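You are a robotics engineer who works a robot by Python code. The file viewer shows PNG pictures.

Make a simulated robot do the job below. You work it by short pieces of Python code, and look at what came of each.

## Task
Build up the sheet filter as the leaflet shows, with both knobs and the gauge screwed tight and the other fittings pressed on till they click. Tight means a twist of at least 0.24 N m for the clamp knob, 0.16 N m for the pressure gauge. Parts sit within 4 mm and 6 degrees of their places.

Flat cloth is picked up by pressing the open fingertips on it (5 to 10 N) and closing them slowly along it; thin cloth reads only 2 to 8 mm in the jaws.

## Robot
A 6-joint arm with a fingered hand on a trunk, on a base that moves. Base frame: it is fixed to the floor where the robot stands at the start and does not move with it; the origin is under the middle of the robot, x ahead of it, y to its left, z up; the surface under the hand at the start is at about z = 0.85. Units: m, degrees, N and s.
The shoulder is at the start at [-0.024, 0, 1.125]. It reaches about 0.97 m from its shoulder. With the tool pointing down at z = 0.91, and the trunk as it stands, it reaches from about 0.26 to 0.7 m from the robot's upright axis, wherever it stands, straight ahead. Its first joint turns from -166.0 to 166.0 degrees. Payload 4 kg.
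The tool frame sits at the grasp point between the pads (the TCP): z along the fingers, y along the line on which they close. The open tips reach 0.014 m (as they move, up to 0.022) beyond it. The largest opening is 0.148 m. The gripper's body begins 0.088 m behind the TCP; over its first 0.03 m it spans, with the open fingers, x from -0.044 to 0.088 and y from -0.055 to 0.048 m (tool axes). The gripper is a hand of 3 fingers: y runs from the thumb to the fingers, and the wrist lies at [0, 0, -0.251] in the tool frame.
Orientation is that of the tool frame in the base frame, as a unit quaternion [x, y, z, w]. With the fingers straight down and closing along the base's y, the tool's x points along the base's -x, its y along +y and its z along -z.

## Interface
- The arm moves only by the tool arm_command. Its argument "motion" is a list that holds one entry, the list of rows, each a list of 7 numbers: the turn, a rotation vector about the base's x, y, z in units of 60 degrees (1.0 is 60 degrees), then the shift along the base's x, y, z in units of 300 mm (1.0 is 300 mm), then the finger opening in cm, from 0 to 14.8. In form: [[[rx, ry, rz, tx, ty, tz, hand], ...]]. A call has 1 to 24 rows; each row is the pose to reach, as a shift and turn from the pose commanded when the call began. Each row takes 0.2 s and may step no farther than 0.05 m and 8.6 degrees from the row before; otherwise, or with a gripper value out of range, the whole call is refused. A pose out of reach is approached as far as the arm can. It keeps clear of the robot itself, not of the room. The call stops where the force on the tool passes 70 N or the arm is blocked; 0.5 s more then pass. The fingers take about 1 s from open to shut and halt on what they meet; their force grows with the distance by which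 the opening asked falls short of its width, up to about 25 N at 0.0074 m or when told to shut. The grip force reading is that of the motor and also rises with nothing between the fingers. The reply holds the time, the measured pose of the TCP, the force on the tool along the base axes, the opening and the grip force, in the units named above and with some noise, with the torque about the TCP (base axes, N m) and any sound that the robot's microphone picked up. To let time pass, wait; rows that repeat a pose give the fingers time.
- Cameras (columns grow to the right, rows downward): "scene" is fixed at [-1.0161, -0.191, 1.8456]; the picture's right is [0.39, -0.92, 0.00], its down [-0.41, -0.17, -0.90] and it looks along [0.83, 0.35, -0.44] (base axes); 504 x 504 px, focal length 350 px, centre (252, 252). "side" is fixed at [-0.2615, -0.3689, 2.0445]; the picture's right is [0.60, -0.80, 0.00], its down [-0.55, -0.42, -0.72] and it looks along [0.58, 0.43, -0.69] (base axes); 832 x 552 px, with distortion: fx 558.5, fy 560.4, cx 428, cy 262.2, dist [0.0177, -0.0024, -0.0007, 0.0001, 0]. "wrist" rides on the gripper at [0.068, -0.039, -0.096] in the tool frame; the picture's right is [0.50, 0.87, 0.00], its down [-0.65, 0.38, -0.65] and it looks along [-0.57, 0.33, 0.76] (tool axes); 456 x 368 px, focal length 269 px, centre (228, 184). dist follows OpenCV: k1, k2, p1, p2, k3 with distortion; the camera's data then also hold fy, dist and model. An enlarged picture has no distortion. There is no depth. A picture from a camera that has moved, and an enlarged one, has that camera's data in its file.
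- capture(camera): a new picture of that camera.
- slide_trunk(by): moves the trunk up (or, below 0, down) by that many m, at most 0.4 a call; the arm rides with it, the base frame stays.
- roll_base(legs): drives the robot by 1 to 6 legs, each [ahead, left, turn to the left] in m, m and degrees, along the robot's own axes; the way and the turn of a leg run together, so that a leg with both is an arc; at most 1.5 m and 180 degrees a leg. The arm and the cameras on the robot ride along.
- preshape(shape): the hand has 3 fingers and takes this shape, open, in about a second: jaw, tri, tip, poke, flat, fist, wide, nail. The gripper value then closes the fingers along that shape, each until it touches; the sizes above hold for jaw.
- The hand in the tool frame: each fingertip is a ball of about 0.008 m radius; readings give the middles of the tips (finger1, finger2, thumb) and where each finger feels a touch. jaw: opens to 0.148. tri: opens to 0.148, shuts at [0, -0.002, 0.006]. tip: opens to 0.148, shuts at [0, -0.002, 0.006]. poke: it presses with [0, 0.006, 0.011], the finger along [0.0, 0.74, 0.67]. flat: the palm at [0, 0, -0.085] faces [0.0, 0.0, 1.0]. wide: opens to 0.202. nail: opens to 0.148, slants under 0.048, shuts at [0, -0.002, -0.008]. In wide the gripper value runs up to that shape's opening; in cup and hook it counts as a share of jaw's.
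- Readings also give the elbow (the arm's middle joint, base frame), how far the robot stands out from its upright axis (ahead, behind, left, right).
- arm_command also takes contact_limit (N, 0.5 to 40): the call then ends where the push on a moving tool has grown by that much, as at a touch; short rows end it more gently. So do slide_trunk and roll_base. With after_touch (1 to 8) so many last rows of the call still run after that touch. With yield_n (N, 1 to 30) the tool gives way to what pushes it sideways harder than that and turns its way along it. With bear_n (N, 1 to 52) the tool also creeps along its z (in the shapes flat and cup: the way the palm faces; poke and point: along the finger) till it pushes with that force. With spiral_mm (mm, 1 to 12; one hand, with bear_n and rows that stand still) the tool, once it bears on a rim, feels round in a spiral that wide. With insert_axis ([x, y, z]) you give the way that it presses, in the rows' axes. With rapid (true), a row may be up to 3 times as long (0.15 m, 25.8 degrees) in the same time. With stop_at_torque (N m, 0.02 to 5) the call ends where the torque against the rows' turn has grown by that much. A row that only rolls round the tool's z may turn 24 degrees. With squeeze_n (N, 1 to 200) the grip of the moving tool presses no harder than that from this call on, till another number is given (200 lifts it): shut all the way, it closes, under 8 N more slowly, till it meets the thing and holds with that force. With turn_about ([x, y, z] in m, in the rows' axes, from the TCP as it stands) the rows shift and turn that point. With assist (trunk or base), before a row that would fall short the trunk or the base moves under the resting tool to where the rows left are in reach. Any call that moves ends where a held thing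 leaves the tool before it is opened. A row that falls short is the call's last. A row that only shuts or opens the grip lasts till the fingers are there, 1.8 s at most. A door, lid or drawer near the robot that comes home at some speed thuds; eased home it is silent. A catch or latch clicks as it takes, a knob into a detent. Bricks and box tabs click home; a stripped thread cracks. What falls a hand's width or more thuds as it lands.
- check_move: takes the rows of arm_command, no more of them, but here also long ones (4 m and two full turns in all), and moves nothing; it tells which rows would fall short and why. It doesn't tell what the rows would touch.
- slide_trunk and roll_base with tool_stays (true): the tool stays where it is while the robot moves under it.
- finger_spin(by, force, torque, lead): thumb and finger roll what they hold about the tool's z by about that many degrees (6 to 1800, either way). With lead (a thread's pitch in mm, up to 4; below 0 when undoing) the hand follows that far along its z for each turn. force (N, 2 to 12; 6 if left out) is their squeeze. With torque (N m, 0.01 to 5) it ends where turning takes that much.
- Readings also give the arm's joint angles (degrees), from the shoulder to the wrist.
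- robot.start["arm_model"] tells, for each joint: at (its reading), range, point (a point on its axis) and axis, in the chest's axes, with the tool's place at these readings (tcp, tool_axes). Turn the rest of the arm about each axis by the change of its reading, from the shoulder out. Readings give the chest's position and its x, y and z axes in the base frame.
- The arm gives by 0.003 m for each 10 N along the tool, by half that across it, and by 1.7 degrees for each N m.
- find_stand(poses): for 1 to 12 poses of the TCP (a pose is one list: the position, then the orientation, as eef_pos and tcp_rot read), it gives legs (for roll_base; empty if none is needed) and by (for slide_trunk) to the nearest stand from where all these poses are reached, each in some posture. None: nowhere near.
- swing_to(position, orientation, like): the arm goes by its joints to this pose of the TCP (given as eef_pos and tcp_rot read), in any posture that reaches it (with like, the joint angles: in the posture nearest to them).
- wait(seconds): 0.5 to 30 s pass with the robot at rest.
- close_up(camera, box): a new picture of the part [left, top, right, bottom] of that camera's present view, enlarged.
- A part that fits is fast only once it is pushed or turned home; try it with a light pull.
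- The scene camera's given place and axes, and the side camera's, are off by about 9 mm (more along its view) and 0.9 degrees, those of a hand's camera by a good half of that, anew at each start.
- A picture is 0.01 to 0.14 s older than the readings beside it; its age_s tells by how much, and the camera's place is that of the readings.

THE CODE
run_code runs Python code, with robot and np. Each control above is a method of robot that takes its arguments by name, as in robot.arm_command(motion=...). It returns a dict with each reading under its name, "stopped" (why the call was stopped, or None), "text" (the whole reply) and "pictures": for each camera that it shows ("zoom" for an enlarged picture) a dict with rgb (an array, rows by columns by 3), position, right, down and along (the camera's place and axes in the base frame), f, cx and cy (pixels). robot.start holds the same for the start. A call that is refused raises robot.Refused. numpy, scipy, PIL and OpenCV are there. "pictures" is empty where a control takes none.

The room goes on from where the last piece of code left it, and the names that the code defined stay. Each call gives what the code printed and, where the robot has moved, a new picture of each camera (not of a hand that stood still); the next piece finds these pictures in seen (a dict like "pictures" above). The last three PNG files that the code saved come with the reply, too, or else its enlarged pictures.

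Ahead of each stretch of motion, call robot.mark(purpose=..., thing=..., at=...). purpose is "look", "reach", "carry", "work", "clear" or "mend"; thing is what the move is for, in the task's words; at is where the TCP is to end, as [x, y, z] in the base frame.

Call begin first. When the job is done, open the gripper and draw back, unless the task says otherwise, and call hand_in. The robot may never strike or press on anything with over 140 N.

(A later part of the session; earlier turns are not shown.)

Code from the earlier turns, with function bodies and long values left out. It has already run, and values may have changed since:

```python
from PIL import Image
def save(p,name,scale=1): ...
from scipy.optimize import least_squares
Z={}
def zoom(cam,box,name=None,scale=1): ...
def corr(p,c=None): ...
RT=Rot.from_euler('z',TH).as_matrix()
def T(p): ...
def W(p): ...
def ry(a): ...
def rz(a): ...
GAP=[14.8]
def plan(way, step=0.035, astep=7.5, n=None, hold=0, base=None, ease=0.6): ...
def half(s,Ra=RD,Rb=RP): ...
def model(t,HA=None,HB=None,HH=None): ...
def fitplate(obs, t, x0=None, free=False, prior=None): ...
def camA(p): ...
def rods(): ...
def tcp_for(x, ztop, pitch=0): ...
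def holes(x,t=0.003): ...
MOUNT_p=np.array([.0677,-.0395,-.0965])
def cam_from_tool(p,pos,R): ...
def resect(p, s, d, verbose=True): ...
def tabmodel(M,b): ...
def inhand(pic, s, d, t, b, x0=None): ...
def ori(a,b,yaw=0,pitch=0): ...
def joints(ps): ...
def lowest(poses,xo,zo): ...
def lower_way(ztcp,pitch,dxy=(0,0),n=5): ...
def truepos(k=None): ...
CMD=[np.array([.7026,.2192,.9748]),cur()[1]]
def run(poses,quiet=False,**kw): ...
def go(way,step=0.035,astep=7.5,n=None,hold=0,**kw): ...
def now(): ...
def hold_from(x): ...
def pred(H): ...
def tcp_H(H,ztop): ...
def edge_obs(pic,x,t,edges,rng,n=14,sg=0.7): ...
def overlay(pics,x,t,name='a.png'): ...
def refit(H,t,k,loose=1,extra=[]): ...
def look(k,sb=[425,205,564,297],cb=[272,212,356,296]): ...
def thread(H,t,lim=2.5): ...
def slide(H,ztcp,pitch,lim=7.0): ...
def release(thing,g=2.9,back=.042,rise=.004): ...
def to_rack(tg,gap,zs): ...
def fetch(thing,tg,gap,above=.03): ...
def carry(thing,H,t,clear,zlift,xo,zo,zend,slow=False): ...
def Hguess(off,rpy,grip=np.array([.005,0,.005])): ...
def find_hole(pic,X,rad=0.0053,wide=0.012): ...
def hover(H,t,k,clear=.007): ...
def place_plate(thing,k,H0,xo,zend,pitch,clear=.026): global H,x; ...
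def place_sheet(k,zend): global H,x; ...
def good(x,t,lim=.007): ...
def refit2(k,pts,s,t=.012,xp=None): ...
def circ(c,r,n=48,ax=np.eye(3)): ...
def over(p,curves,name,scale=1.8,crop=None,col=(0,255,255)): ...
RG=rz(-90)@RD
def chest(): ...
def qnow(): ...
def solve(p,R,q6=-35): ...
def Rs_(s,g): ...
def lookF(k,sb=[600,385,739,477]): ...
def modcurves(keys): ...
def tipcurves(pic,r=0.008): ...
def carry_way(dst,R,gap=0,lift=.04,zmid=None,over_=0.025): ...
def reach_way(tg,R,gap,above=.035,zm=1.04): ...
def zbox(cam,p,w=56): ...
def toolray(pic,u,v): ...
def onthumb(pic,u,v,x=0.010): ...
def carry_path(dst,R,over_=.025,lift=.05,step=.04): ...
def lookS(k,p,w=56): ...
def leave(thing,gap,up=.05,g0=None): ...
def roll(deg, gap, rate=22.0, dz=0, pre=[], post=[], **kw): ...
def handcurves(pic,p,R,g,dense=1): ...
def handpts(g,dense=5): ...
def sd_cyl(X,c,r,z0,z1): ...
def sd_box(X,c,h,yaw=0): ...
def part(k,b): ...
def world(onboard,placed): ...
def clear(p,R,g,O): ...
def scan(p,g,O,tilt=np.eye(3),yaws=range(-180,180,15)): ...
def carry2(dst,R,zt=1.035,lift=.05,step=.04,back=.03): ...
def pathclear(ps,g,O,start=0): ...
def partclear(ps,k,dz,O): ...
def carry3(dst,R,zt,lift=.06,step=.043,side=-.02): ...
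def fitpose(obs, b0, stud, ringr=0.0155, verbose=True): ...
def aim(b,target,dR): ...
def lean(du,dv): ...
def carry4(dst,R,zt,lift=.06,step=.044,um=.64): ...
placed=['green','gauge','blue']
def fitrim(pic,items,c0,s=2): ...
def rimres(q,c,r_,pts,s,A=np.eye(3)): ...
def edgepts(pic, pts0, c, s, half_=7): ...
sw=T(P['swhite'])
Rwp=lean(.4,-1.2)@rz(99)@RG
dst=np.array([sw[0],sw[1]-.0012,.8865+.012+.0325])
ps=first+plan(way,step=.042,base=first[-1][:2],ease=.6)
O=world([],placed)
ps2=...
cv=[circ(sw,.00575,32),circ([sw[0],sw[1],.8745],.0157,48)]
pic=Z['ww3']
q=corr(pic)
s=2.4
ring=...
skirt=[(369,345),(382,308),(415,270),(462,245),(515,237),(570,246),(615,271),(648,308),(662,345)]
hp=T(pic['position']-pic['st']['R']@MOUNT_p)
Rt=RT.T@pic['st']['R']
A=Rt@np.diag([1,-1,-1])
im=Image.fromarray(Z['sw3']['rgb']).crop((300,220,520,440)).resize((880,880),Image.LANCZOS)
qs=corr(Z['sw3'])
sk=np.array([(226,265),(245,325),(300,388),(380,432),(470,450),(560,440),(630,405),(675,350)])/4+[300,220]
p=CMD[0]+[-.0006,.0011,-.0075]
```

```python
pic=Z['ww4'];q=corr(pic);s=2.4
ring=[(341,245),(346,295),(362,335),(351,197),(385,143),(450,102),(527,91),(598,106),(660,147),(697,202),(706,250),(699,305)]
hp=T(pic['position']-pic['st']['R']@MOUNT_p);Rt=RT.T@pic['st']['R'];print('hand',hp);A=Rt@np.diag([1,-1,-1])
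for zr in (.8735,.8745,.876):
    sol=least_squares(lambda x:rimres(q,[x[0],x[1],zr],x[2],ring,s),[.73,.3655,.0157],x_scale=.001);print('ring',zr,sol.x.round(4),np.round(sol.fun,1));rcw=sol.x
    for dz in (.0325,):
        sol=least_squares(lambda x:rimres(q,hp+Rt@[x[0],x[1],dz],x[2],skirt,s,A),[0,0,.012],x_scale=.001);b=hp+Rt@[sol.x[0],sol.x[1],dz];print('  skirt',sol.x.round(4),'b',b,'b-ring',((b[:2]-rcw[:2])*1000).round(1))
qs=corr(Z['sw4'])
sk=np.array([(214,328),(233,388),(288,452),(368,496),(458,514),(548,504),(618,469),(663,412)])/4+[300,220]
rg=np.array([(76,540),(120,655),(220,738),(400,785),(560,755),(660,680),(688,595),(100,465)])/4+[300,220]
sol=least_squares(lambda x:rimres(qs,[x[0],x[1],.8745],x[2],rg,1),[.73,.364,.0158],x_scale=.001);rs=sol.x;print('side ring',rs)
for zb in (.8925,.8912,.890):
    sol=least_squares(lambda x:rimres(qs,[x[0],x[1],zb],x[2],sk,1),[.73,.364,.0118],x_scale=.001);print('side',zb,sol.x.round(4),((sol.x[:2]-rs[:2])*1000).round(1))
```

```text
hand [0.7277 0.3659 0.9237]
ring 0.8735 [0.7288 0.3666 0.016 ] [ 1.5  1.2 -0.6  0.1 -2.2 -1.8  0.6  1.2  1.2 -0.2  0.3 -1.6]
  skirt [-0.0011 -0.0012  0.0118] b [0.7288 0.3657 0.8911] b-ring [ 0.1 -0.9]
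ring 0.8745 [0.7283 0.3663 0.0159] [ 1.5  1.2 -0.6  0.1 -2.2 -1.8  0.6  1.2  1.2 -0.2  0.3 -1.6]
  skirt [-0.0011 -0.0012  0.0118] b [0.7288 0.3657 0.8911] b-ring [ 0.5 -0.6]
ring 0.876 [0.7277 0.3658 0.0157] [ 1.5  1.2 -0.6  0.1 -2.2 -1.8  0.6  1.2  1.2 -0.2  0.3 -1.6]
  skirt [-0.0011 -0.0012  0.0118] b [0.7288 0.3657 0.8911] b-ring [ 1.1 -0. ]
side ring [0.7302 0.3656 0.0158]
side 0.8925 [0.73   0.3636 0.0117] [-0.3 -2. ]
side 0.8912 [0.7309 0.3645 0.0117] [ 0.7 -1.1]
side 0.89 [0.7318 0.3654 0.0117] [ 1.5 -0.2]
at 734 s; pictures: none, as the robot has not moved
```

```python
robot.mark(purpose='work',thing='white dome',at=W([sw[0],sw[1],.907]).tolist())
p0=CMD[0].copy()
ps=[(p0+[-.0005,.0007,-.0008],Rwp,0)]+[(p0+[-.0005,.0007,-.002*i],Rwp,0) for i in range(1,11)]
r=run(ps,contact_limit=6)
Z['ww5']=zoom('wrist',[165,85,289,225],'a.png',2.4);Z['sw5']=zoom('side',zbox('side',sw+[0,0,.015],60),'b.png',1.2)
```

```text
t 737.1 T [0.7292 0.3653 0.9076] F [-0.2  2.2  1. ] M [-0.01 -0.    0.04] gap 0.0261 gf 13.8 stop stopped in row 11: the force on the tool changed by as much as was asked; the commanded pose now lies on the row's line, as far along as the tool got
    fingertips: [[0.0132, 0.0086, 0.0045], [-0.015, 0.0094, 0.0039], [0.0003, -0.0182, 0.0044]] | touch: [[0.0096, 0.0065, 0.0035], [-0.011, 0.0057, 0.0042], [-0.0006, -0.013, 0.0039]] | joints allow a turn about the tool's z of: [250.0, -90.0] | heard: snap
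    reading-cmd mm [ 0.3 -0.8  0. ] camera-cmd [-1.1 -0.3 -0.5] [ 0.21  0.1  -0.4 ]
at 737 s; pictures: scene, wrist, side, a.png, b.png
```

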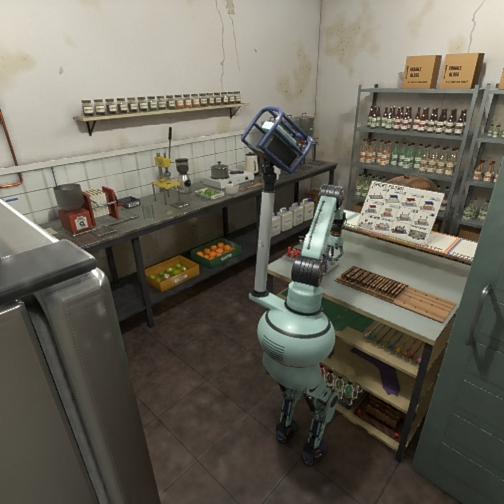

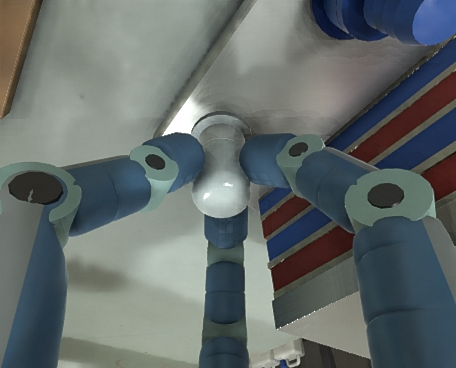

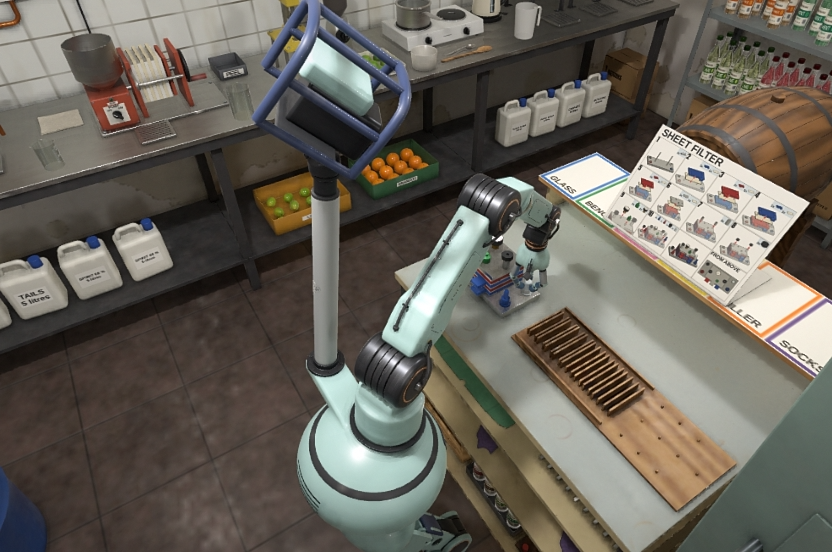

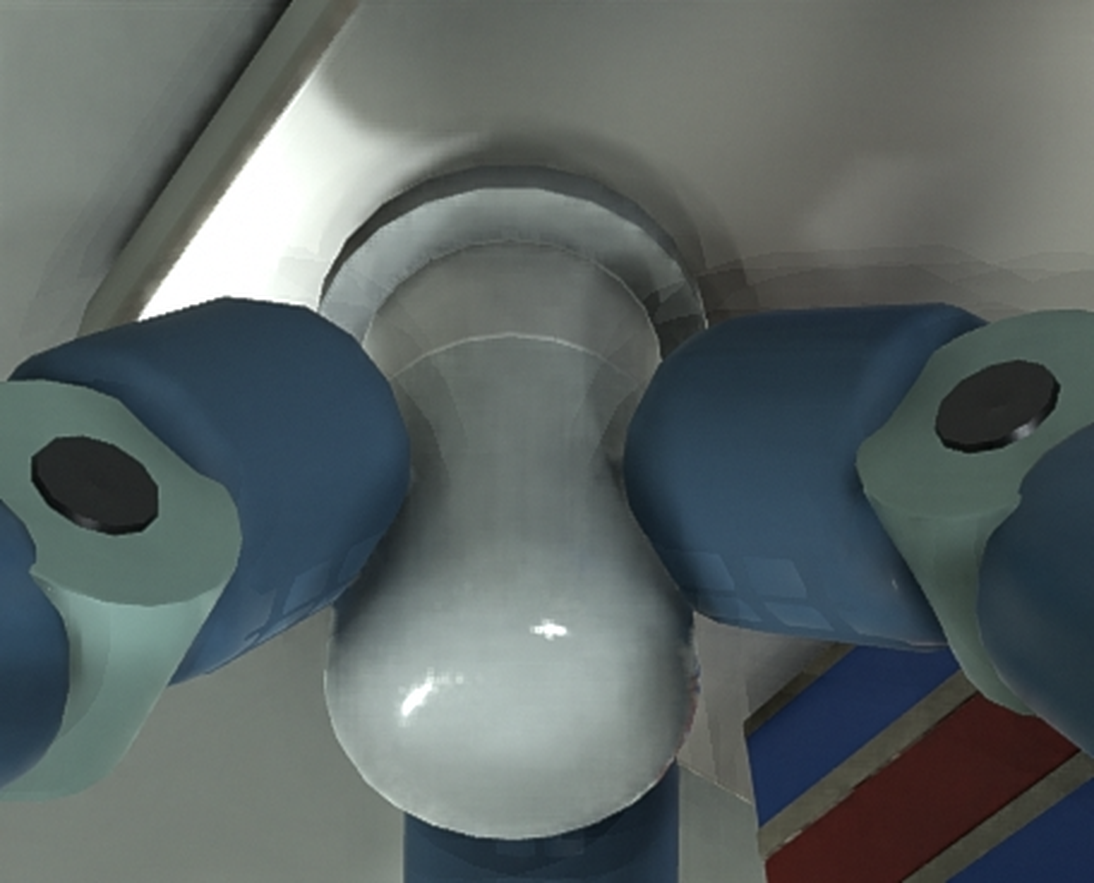

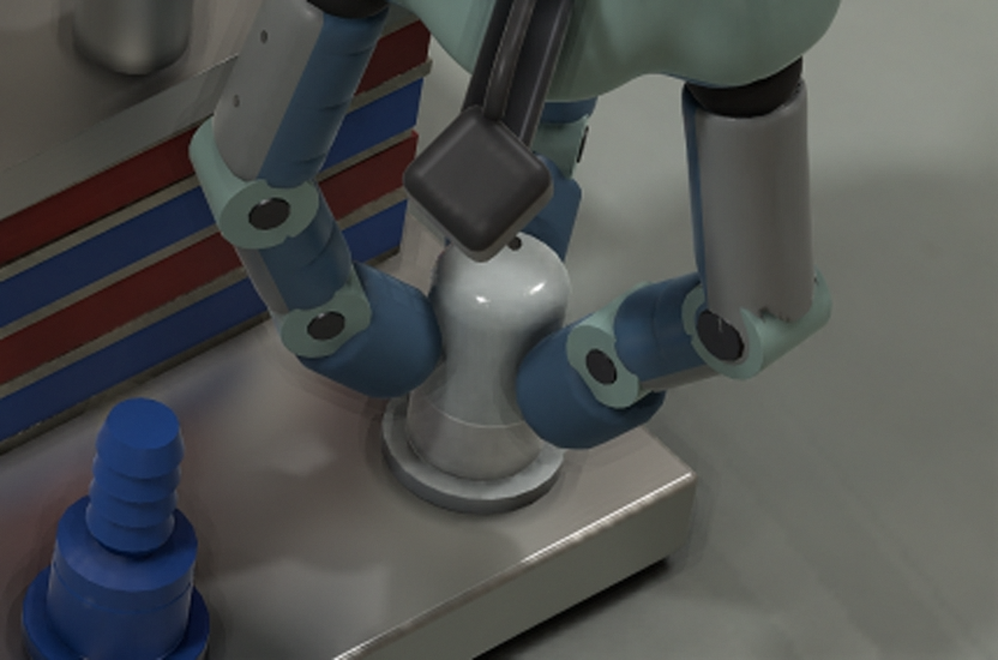

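```python
p0=CMD[0].copy()
ps=[(p0+[0,0.0002,d],Rwp,0) for d in (-.002,-.0035,-.0035,-.001,.0012,.0024,.0024,.0024)]
r=run(ps)
Z['ww6']=zoom('wrist',[165,85,289,225],'a.png',2.4);Z['sw6']=zoom('side',zbox('side',sw+[0,0,.015],60),'b.png',1.2)
```

```text
t 739.1 T [0.7293 0.3652 0.908 ] F [-2.2  3.5 -2.7] M [-0.    0.01 -0.02] gap 0.0262 gf 13.7 stop None
    mean force: [-0.42, 3.17, -3.55] | fingertips: [[0.0132, 0.0086, 0.0045], [-0.015, 0.0094, 0.0039], [0.0003, -0.0182, 0.0044]] | touch: [[0.0093, 0.0065, 0.0043], [-0.0112, 0.0057, 0.0036], [-0.0006, -0.0133, 0.004]] | joints allow a turn about the tool's z of: [250.0, -90.0]
    reading-cmd mm [ 0.3 -1.1 -2. ] camera-cmd [ 0.8 -0.3 -2.5] [-0.12  0.01 -0.29]
at 739 s; pictures: scene, wrist, side, a.png, b.png
```

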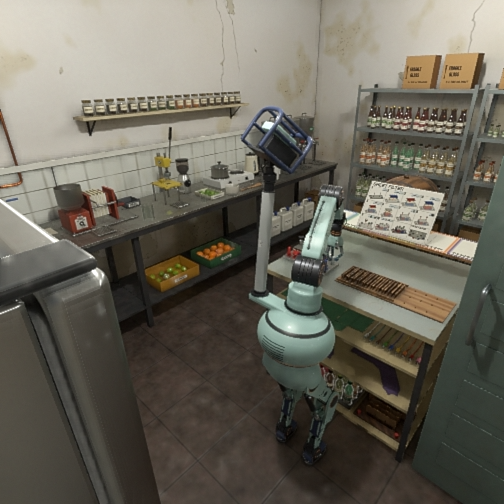

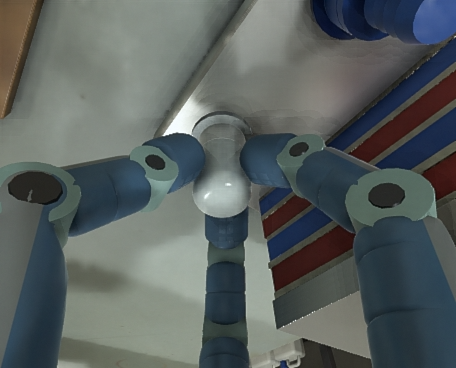

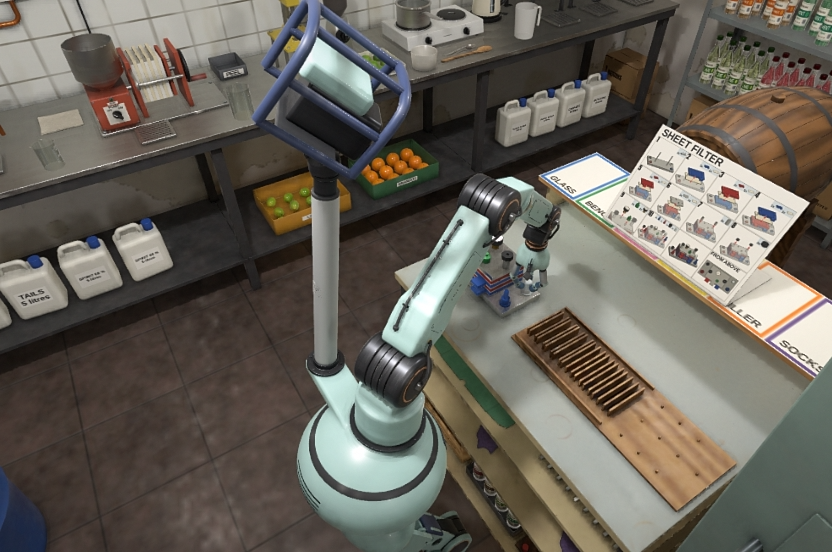

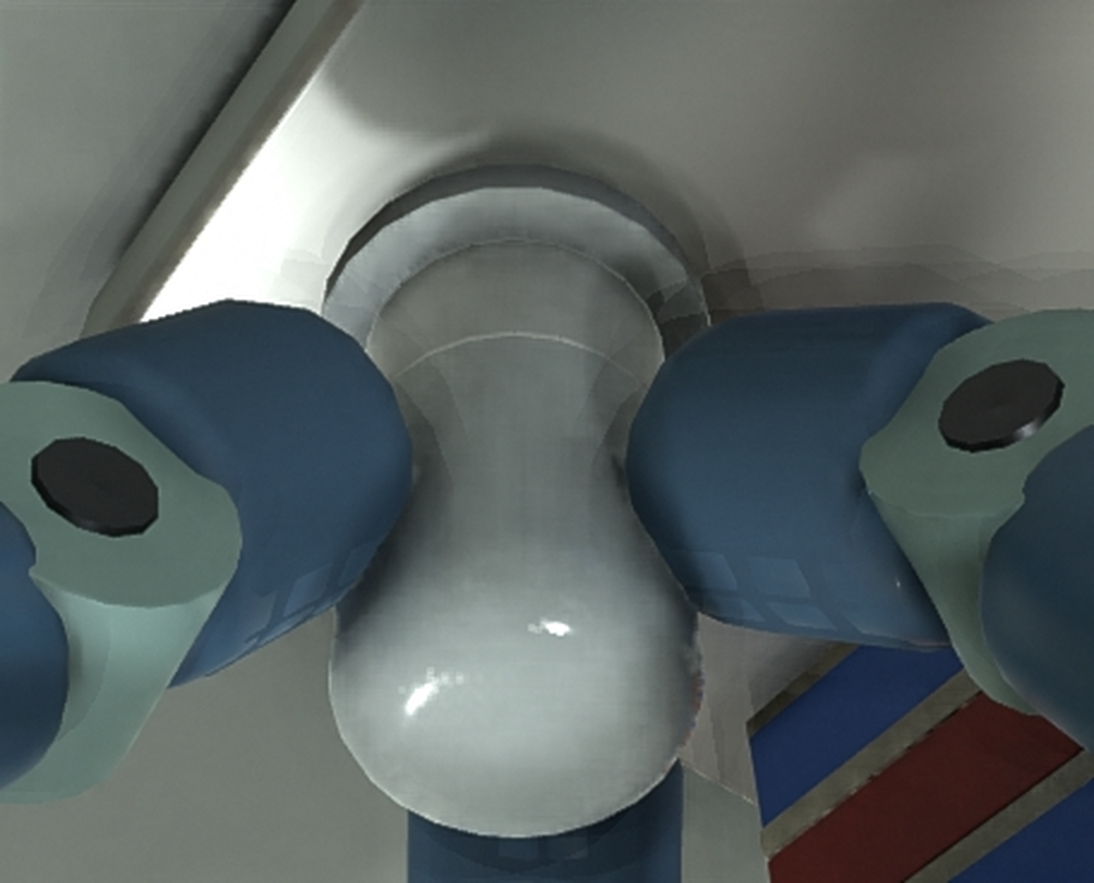

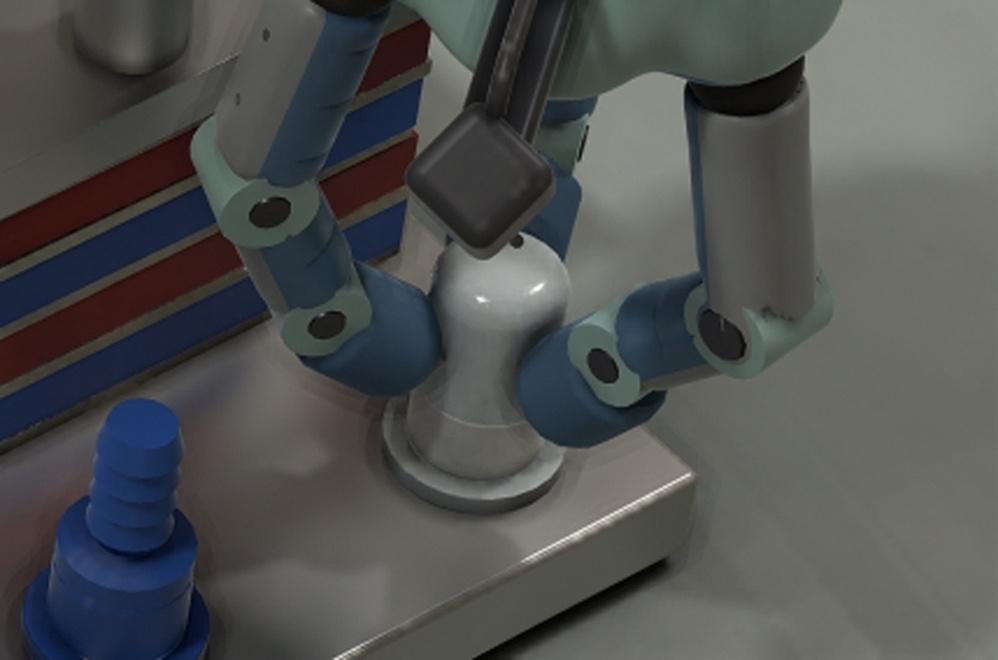

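```python
p0,R0=CMD;p0=p0.copy();p0[2]=.9078
up=-R0[:,2]
rel=[(p0,R0,2.9),(p0,R0,3.2),(p0+up*.002,R0,3.2),(p0+up*.012+[0,-.0003,0],R0,3.2),(p0+up*.028+[0,-.001,0],R0,3.2)]
GAP0=GAP[0];GAP[0]=3.2
Rf=rz(85)@RG
way=[(p0+[-.002,-.012,.062],R0,3.4),([.69,.30,1.03],half(.4,R0,Rf),6),([.60,.22,1.08],Rf,9)]
ps=rel+plan(way,step=.04,base=rel[-1][:2],ease=.6);GAP[0]=GAP0
print(len(ps));joints(ps);pathclear(ps,None,world([],placed));pathclear(ps,None,world([],placed+['white']))
print(np.round([p[0] for p in ps],3))
```

```text
13
max joint step [2. 5. 5. 0. 3. 1.] min|J5| 48.0 end [ -7.   3. 113.  -1.  57. -77.] 0.0
6kn 6kn 6kn 8st 9st 11st 18kn 36kn 65kn 89kn 113kn 139kn 163kn
0wh 2wh 2wh 2wh 3wh 11st 18kn 36kn 65kn 89kn 113kn 139kn 163kn
[[0.729 0.366 0.908]
 [0.729 0.366 0.908]
 [0.729 0.366 0.91 ]
 [0.729 0.366 0.92 ]
 [0.729 0.365 0.936]
 [0.729 0.361 0.952]
 [0.724 0.347 0.983]
 [0.708 0.323 1.01 ]
 [0.689 0.298 1.031]
 [0.667 0.275 1.049]
 [0.642 0.252 1.065]
 [0.613 0.23  1.076]
 [0.6   0.22  1.08 ]]
at 739 s; pictures: none, as the robot has not moved
```

```python
robot.mark(purpose='clear',thing='white dome',at=W(ps[-1][0]).tolist())
r=run(ps)
placed.append('white')
Z['fin1']=zoom('side',[425,215,564,320],'a.png',1.2)
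Z['fin2']=zoom('wrist',[100,0,456,290],'b.png',2)
Z['fin3']=zoom('side',[640,205,790,310],'c.png',1.3)
```

```text
t 742.5 T [0.6002 0.2189 1.0786] F [ 0.4 -0.  -0.4] M [-0.02 -0.03 -0.01] gap 0.0898 gf 0.0 stop None
    fingertips: [[0.0459, 0.0264, 0.0056], [-0.0454, 0.027, 0.0057], [-0.0004, -0.053, 0.0051]] | joints allow a turn about the tool's z of: [250.0, -90.0]
    reading-cmd mm [ 0.2 -1.1 -1.4] camera-cmd [-0.3 -0.1 -0.2] [ 0.13 -0.1  -0.49]
at 742 s; pictures: scene, wrist, side, a.png, b.png, c.png
```

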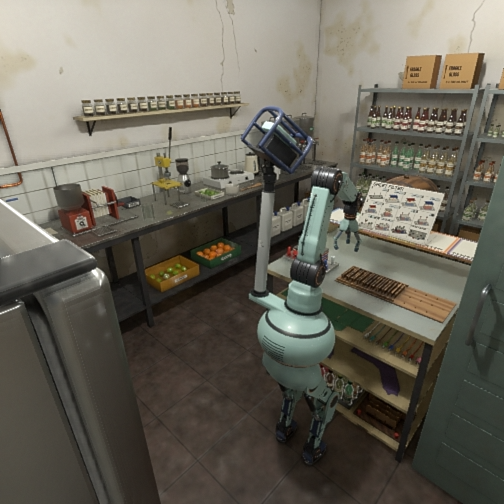

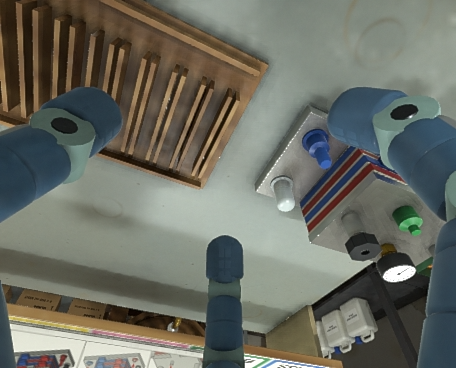

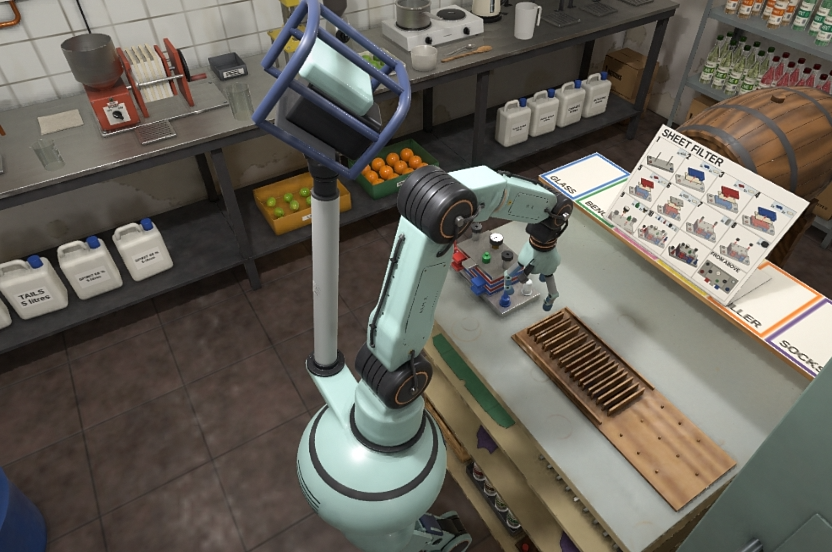

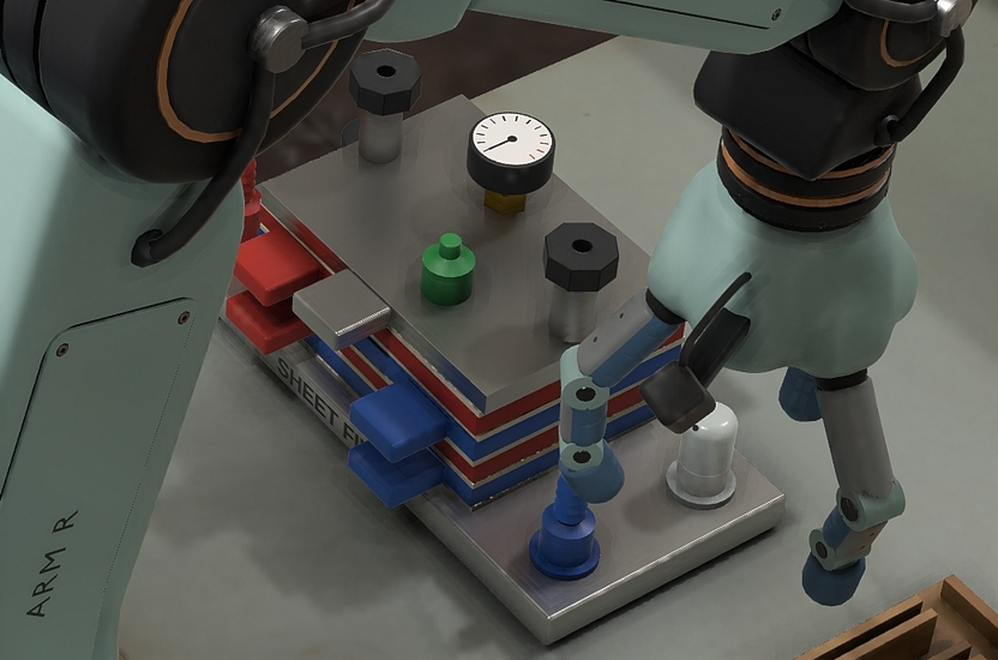

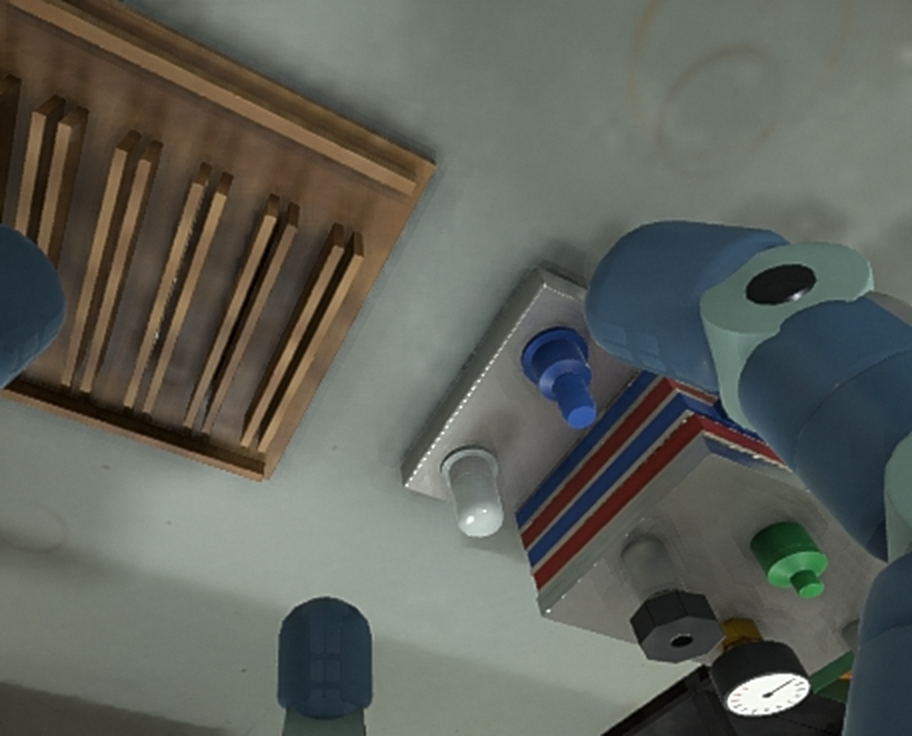

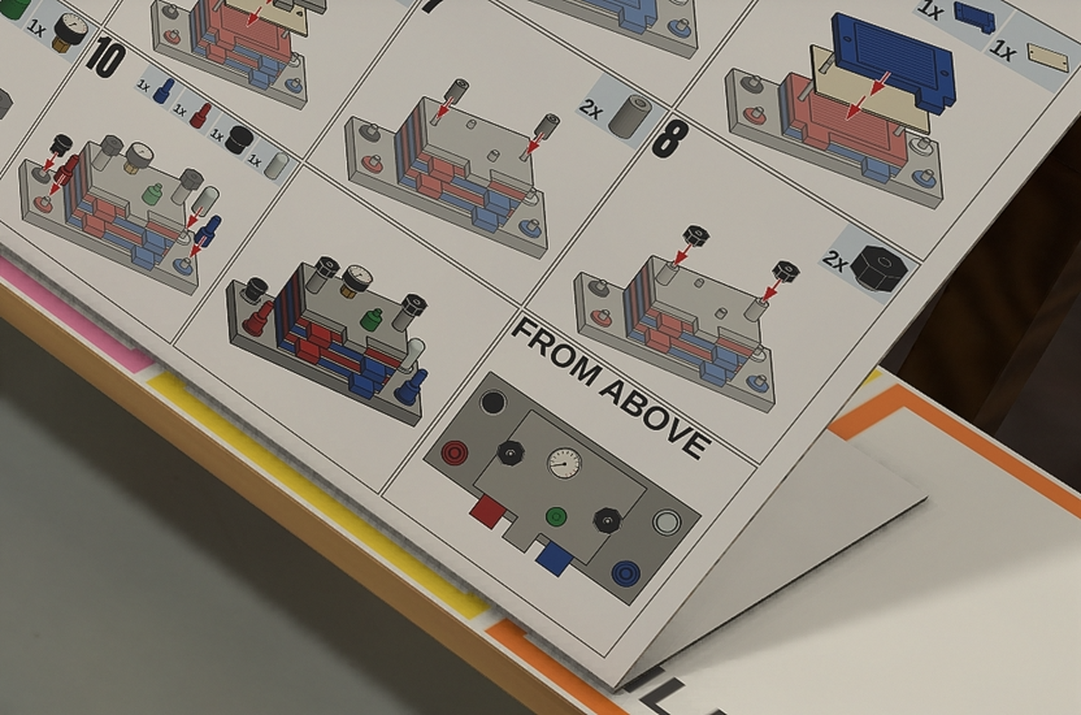

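Request:
hand_in()

```text
Handed in.
```

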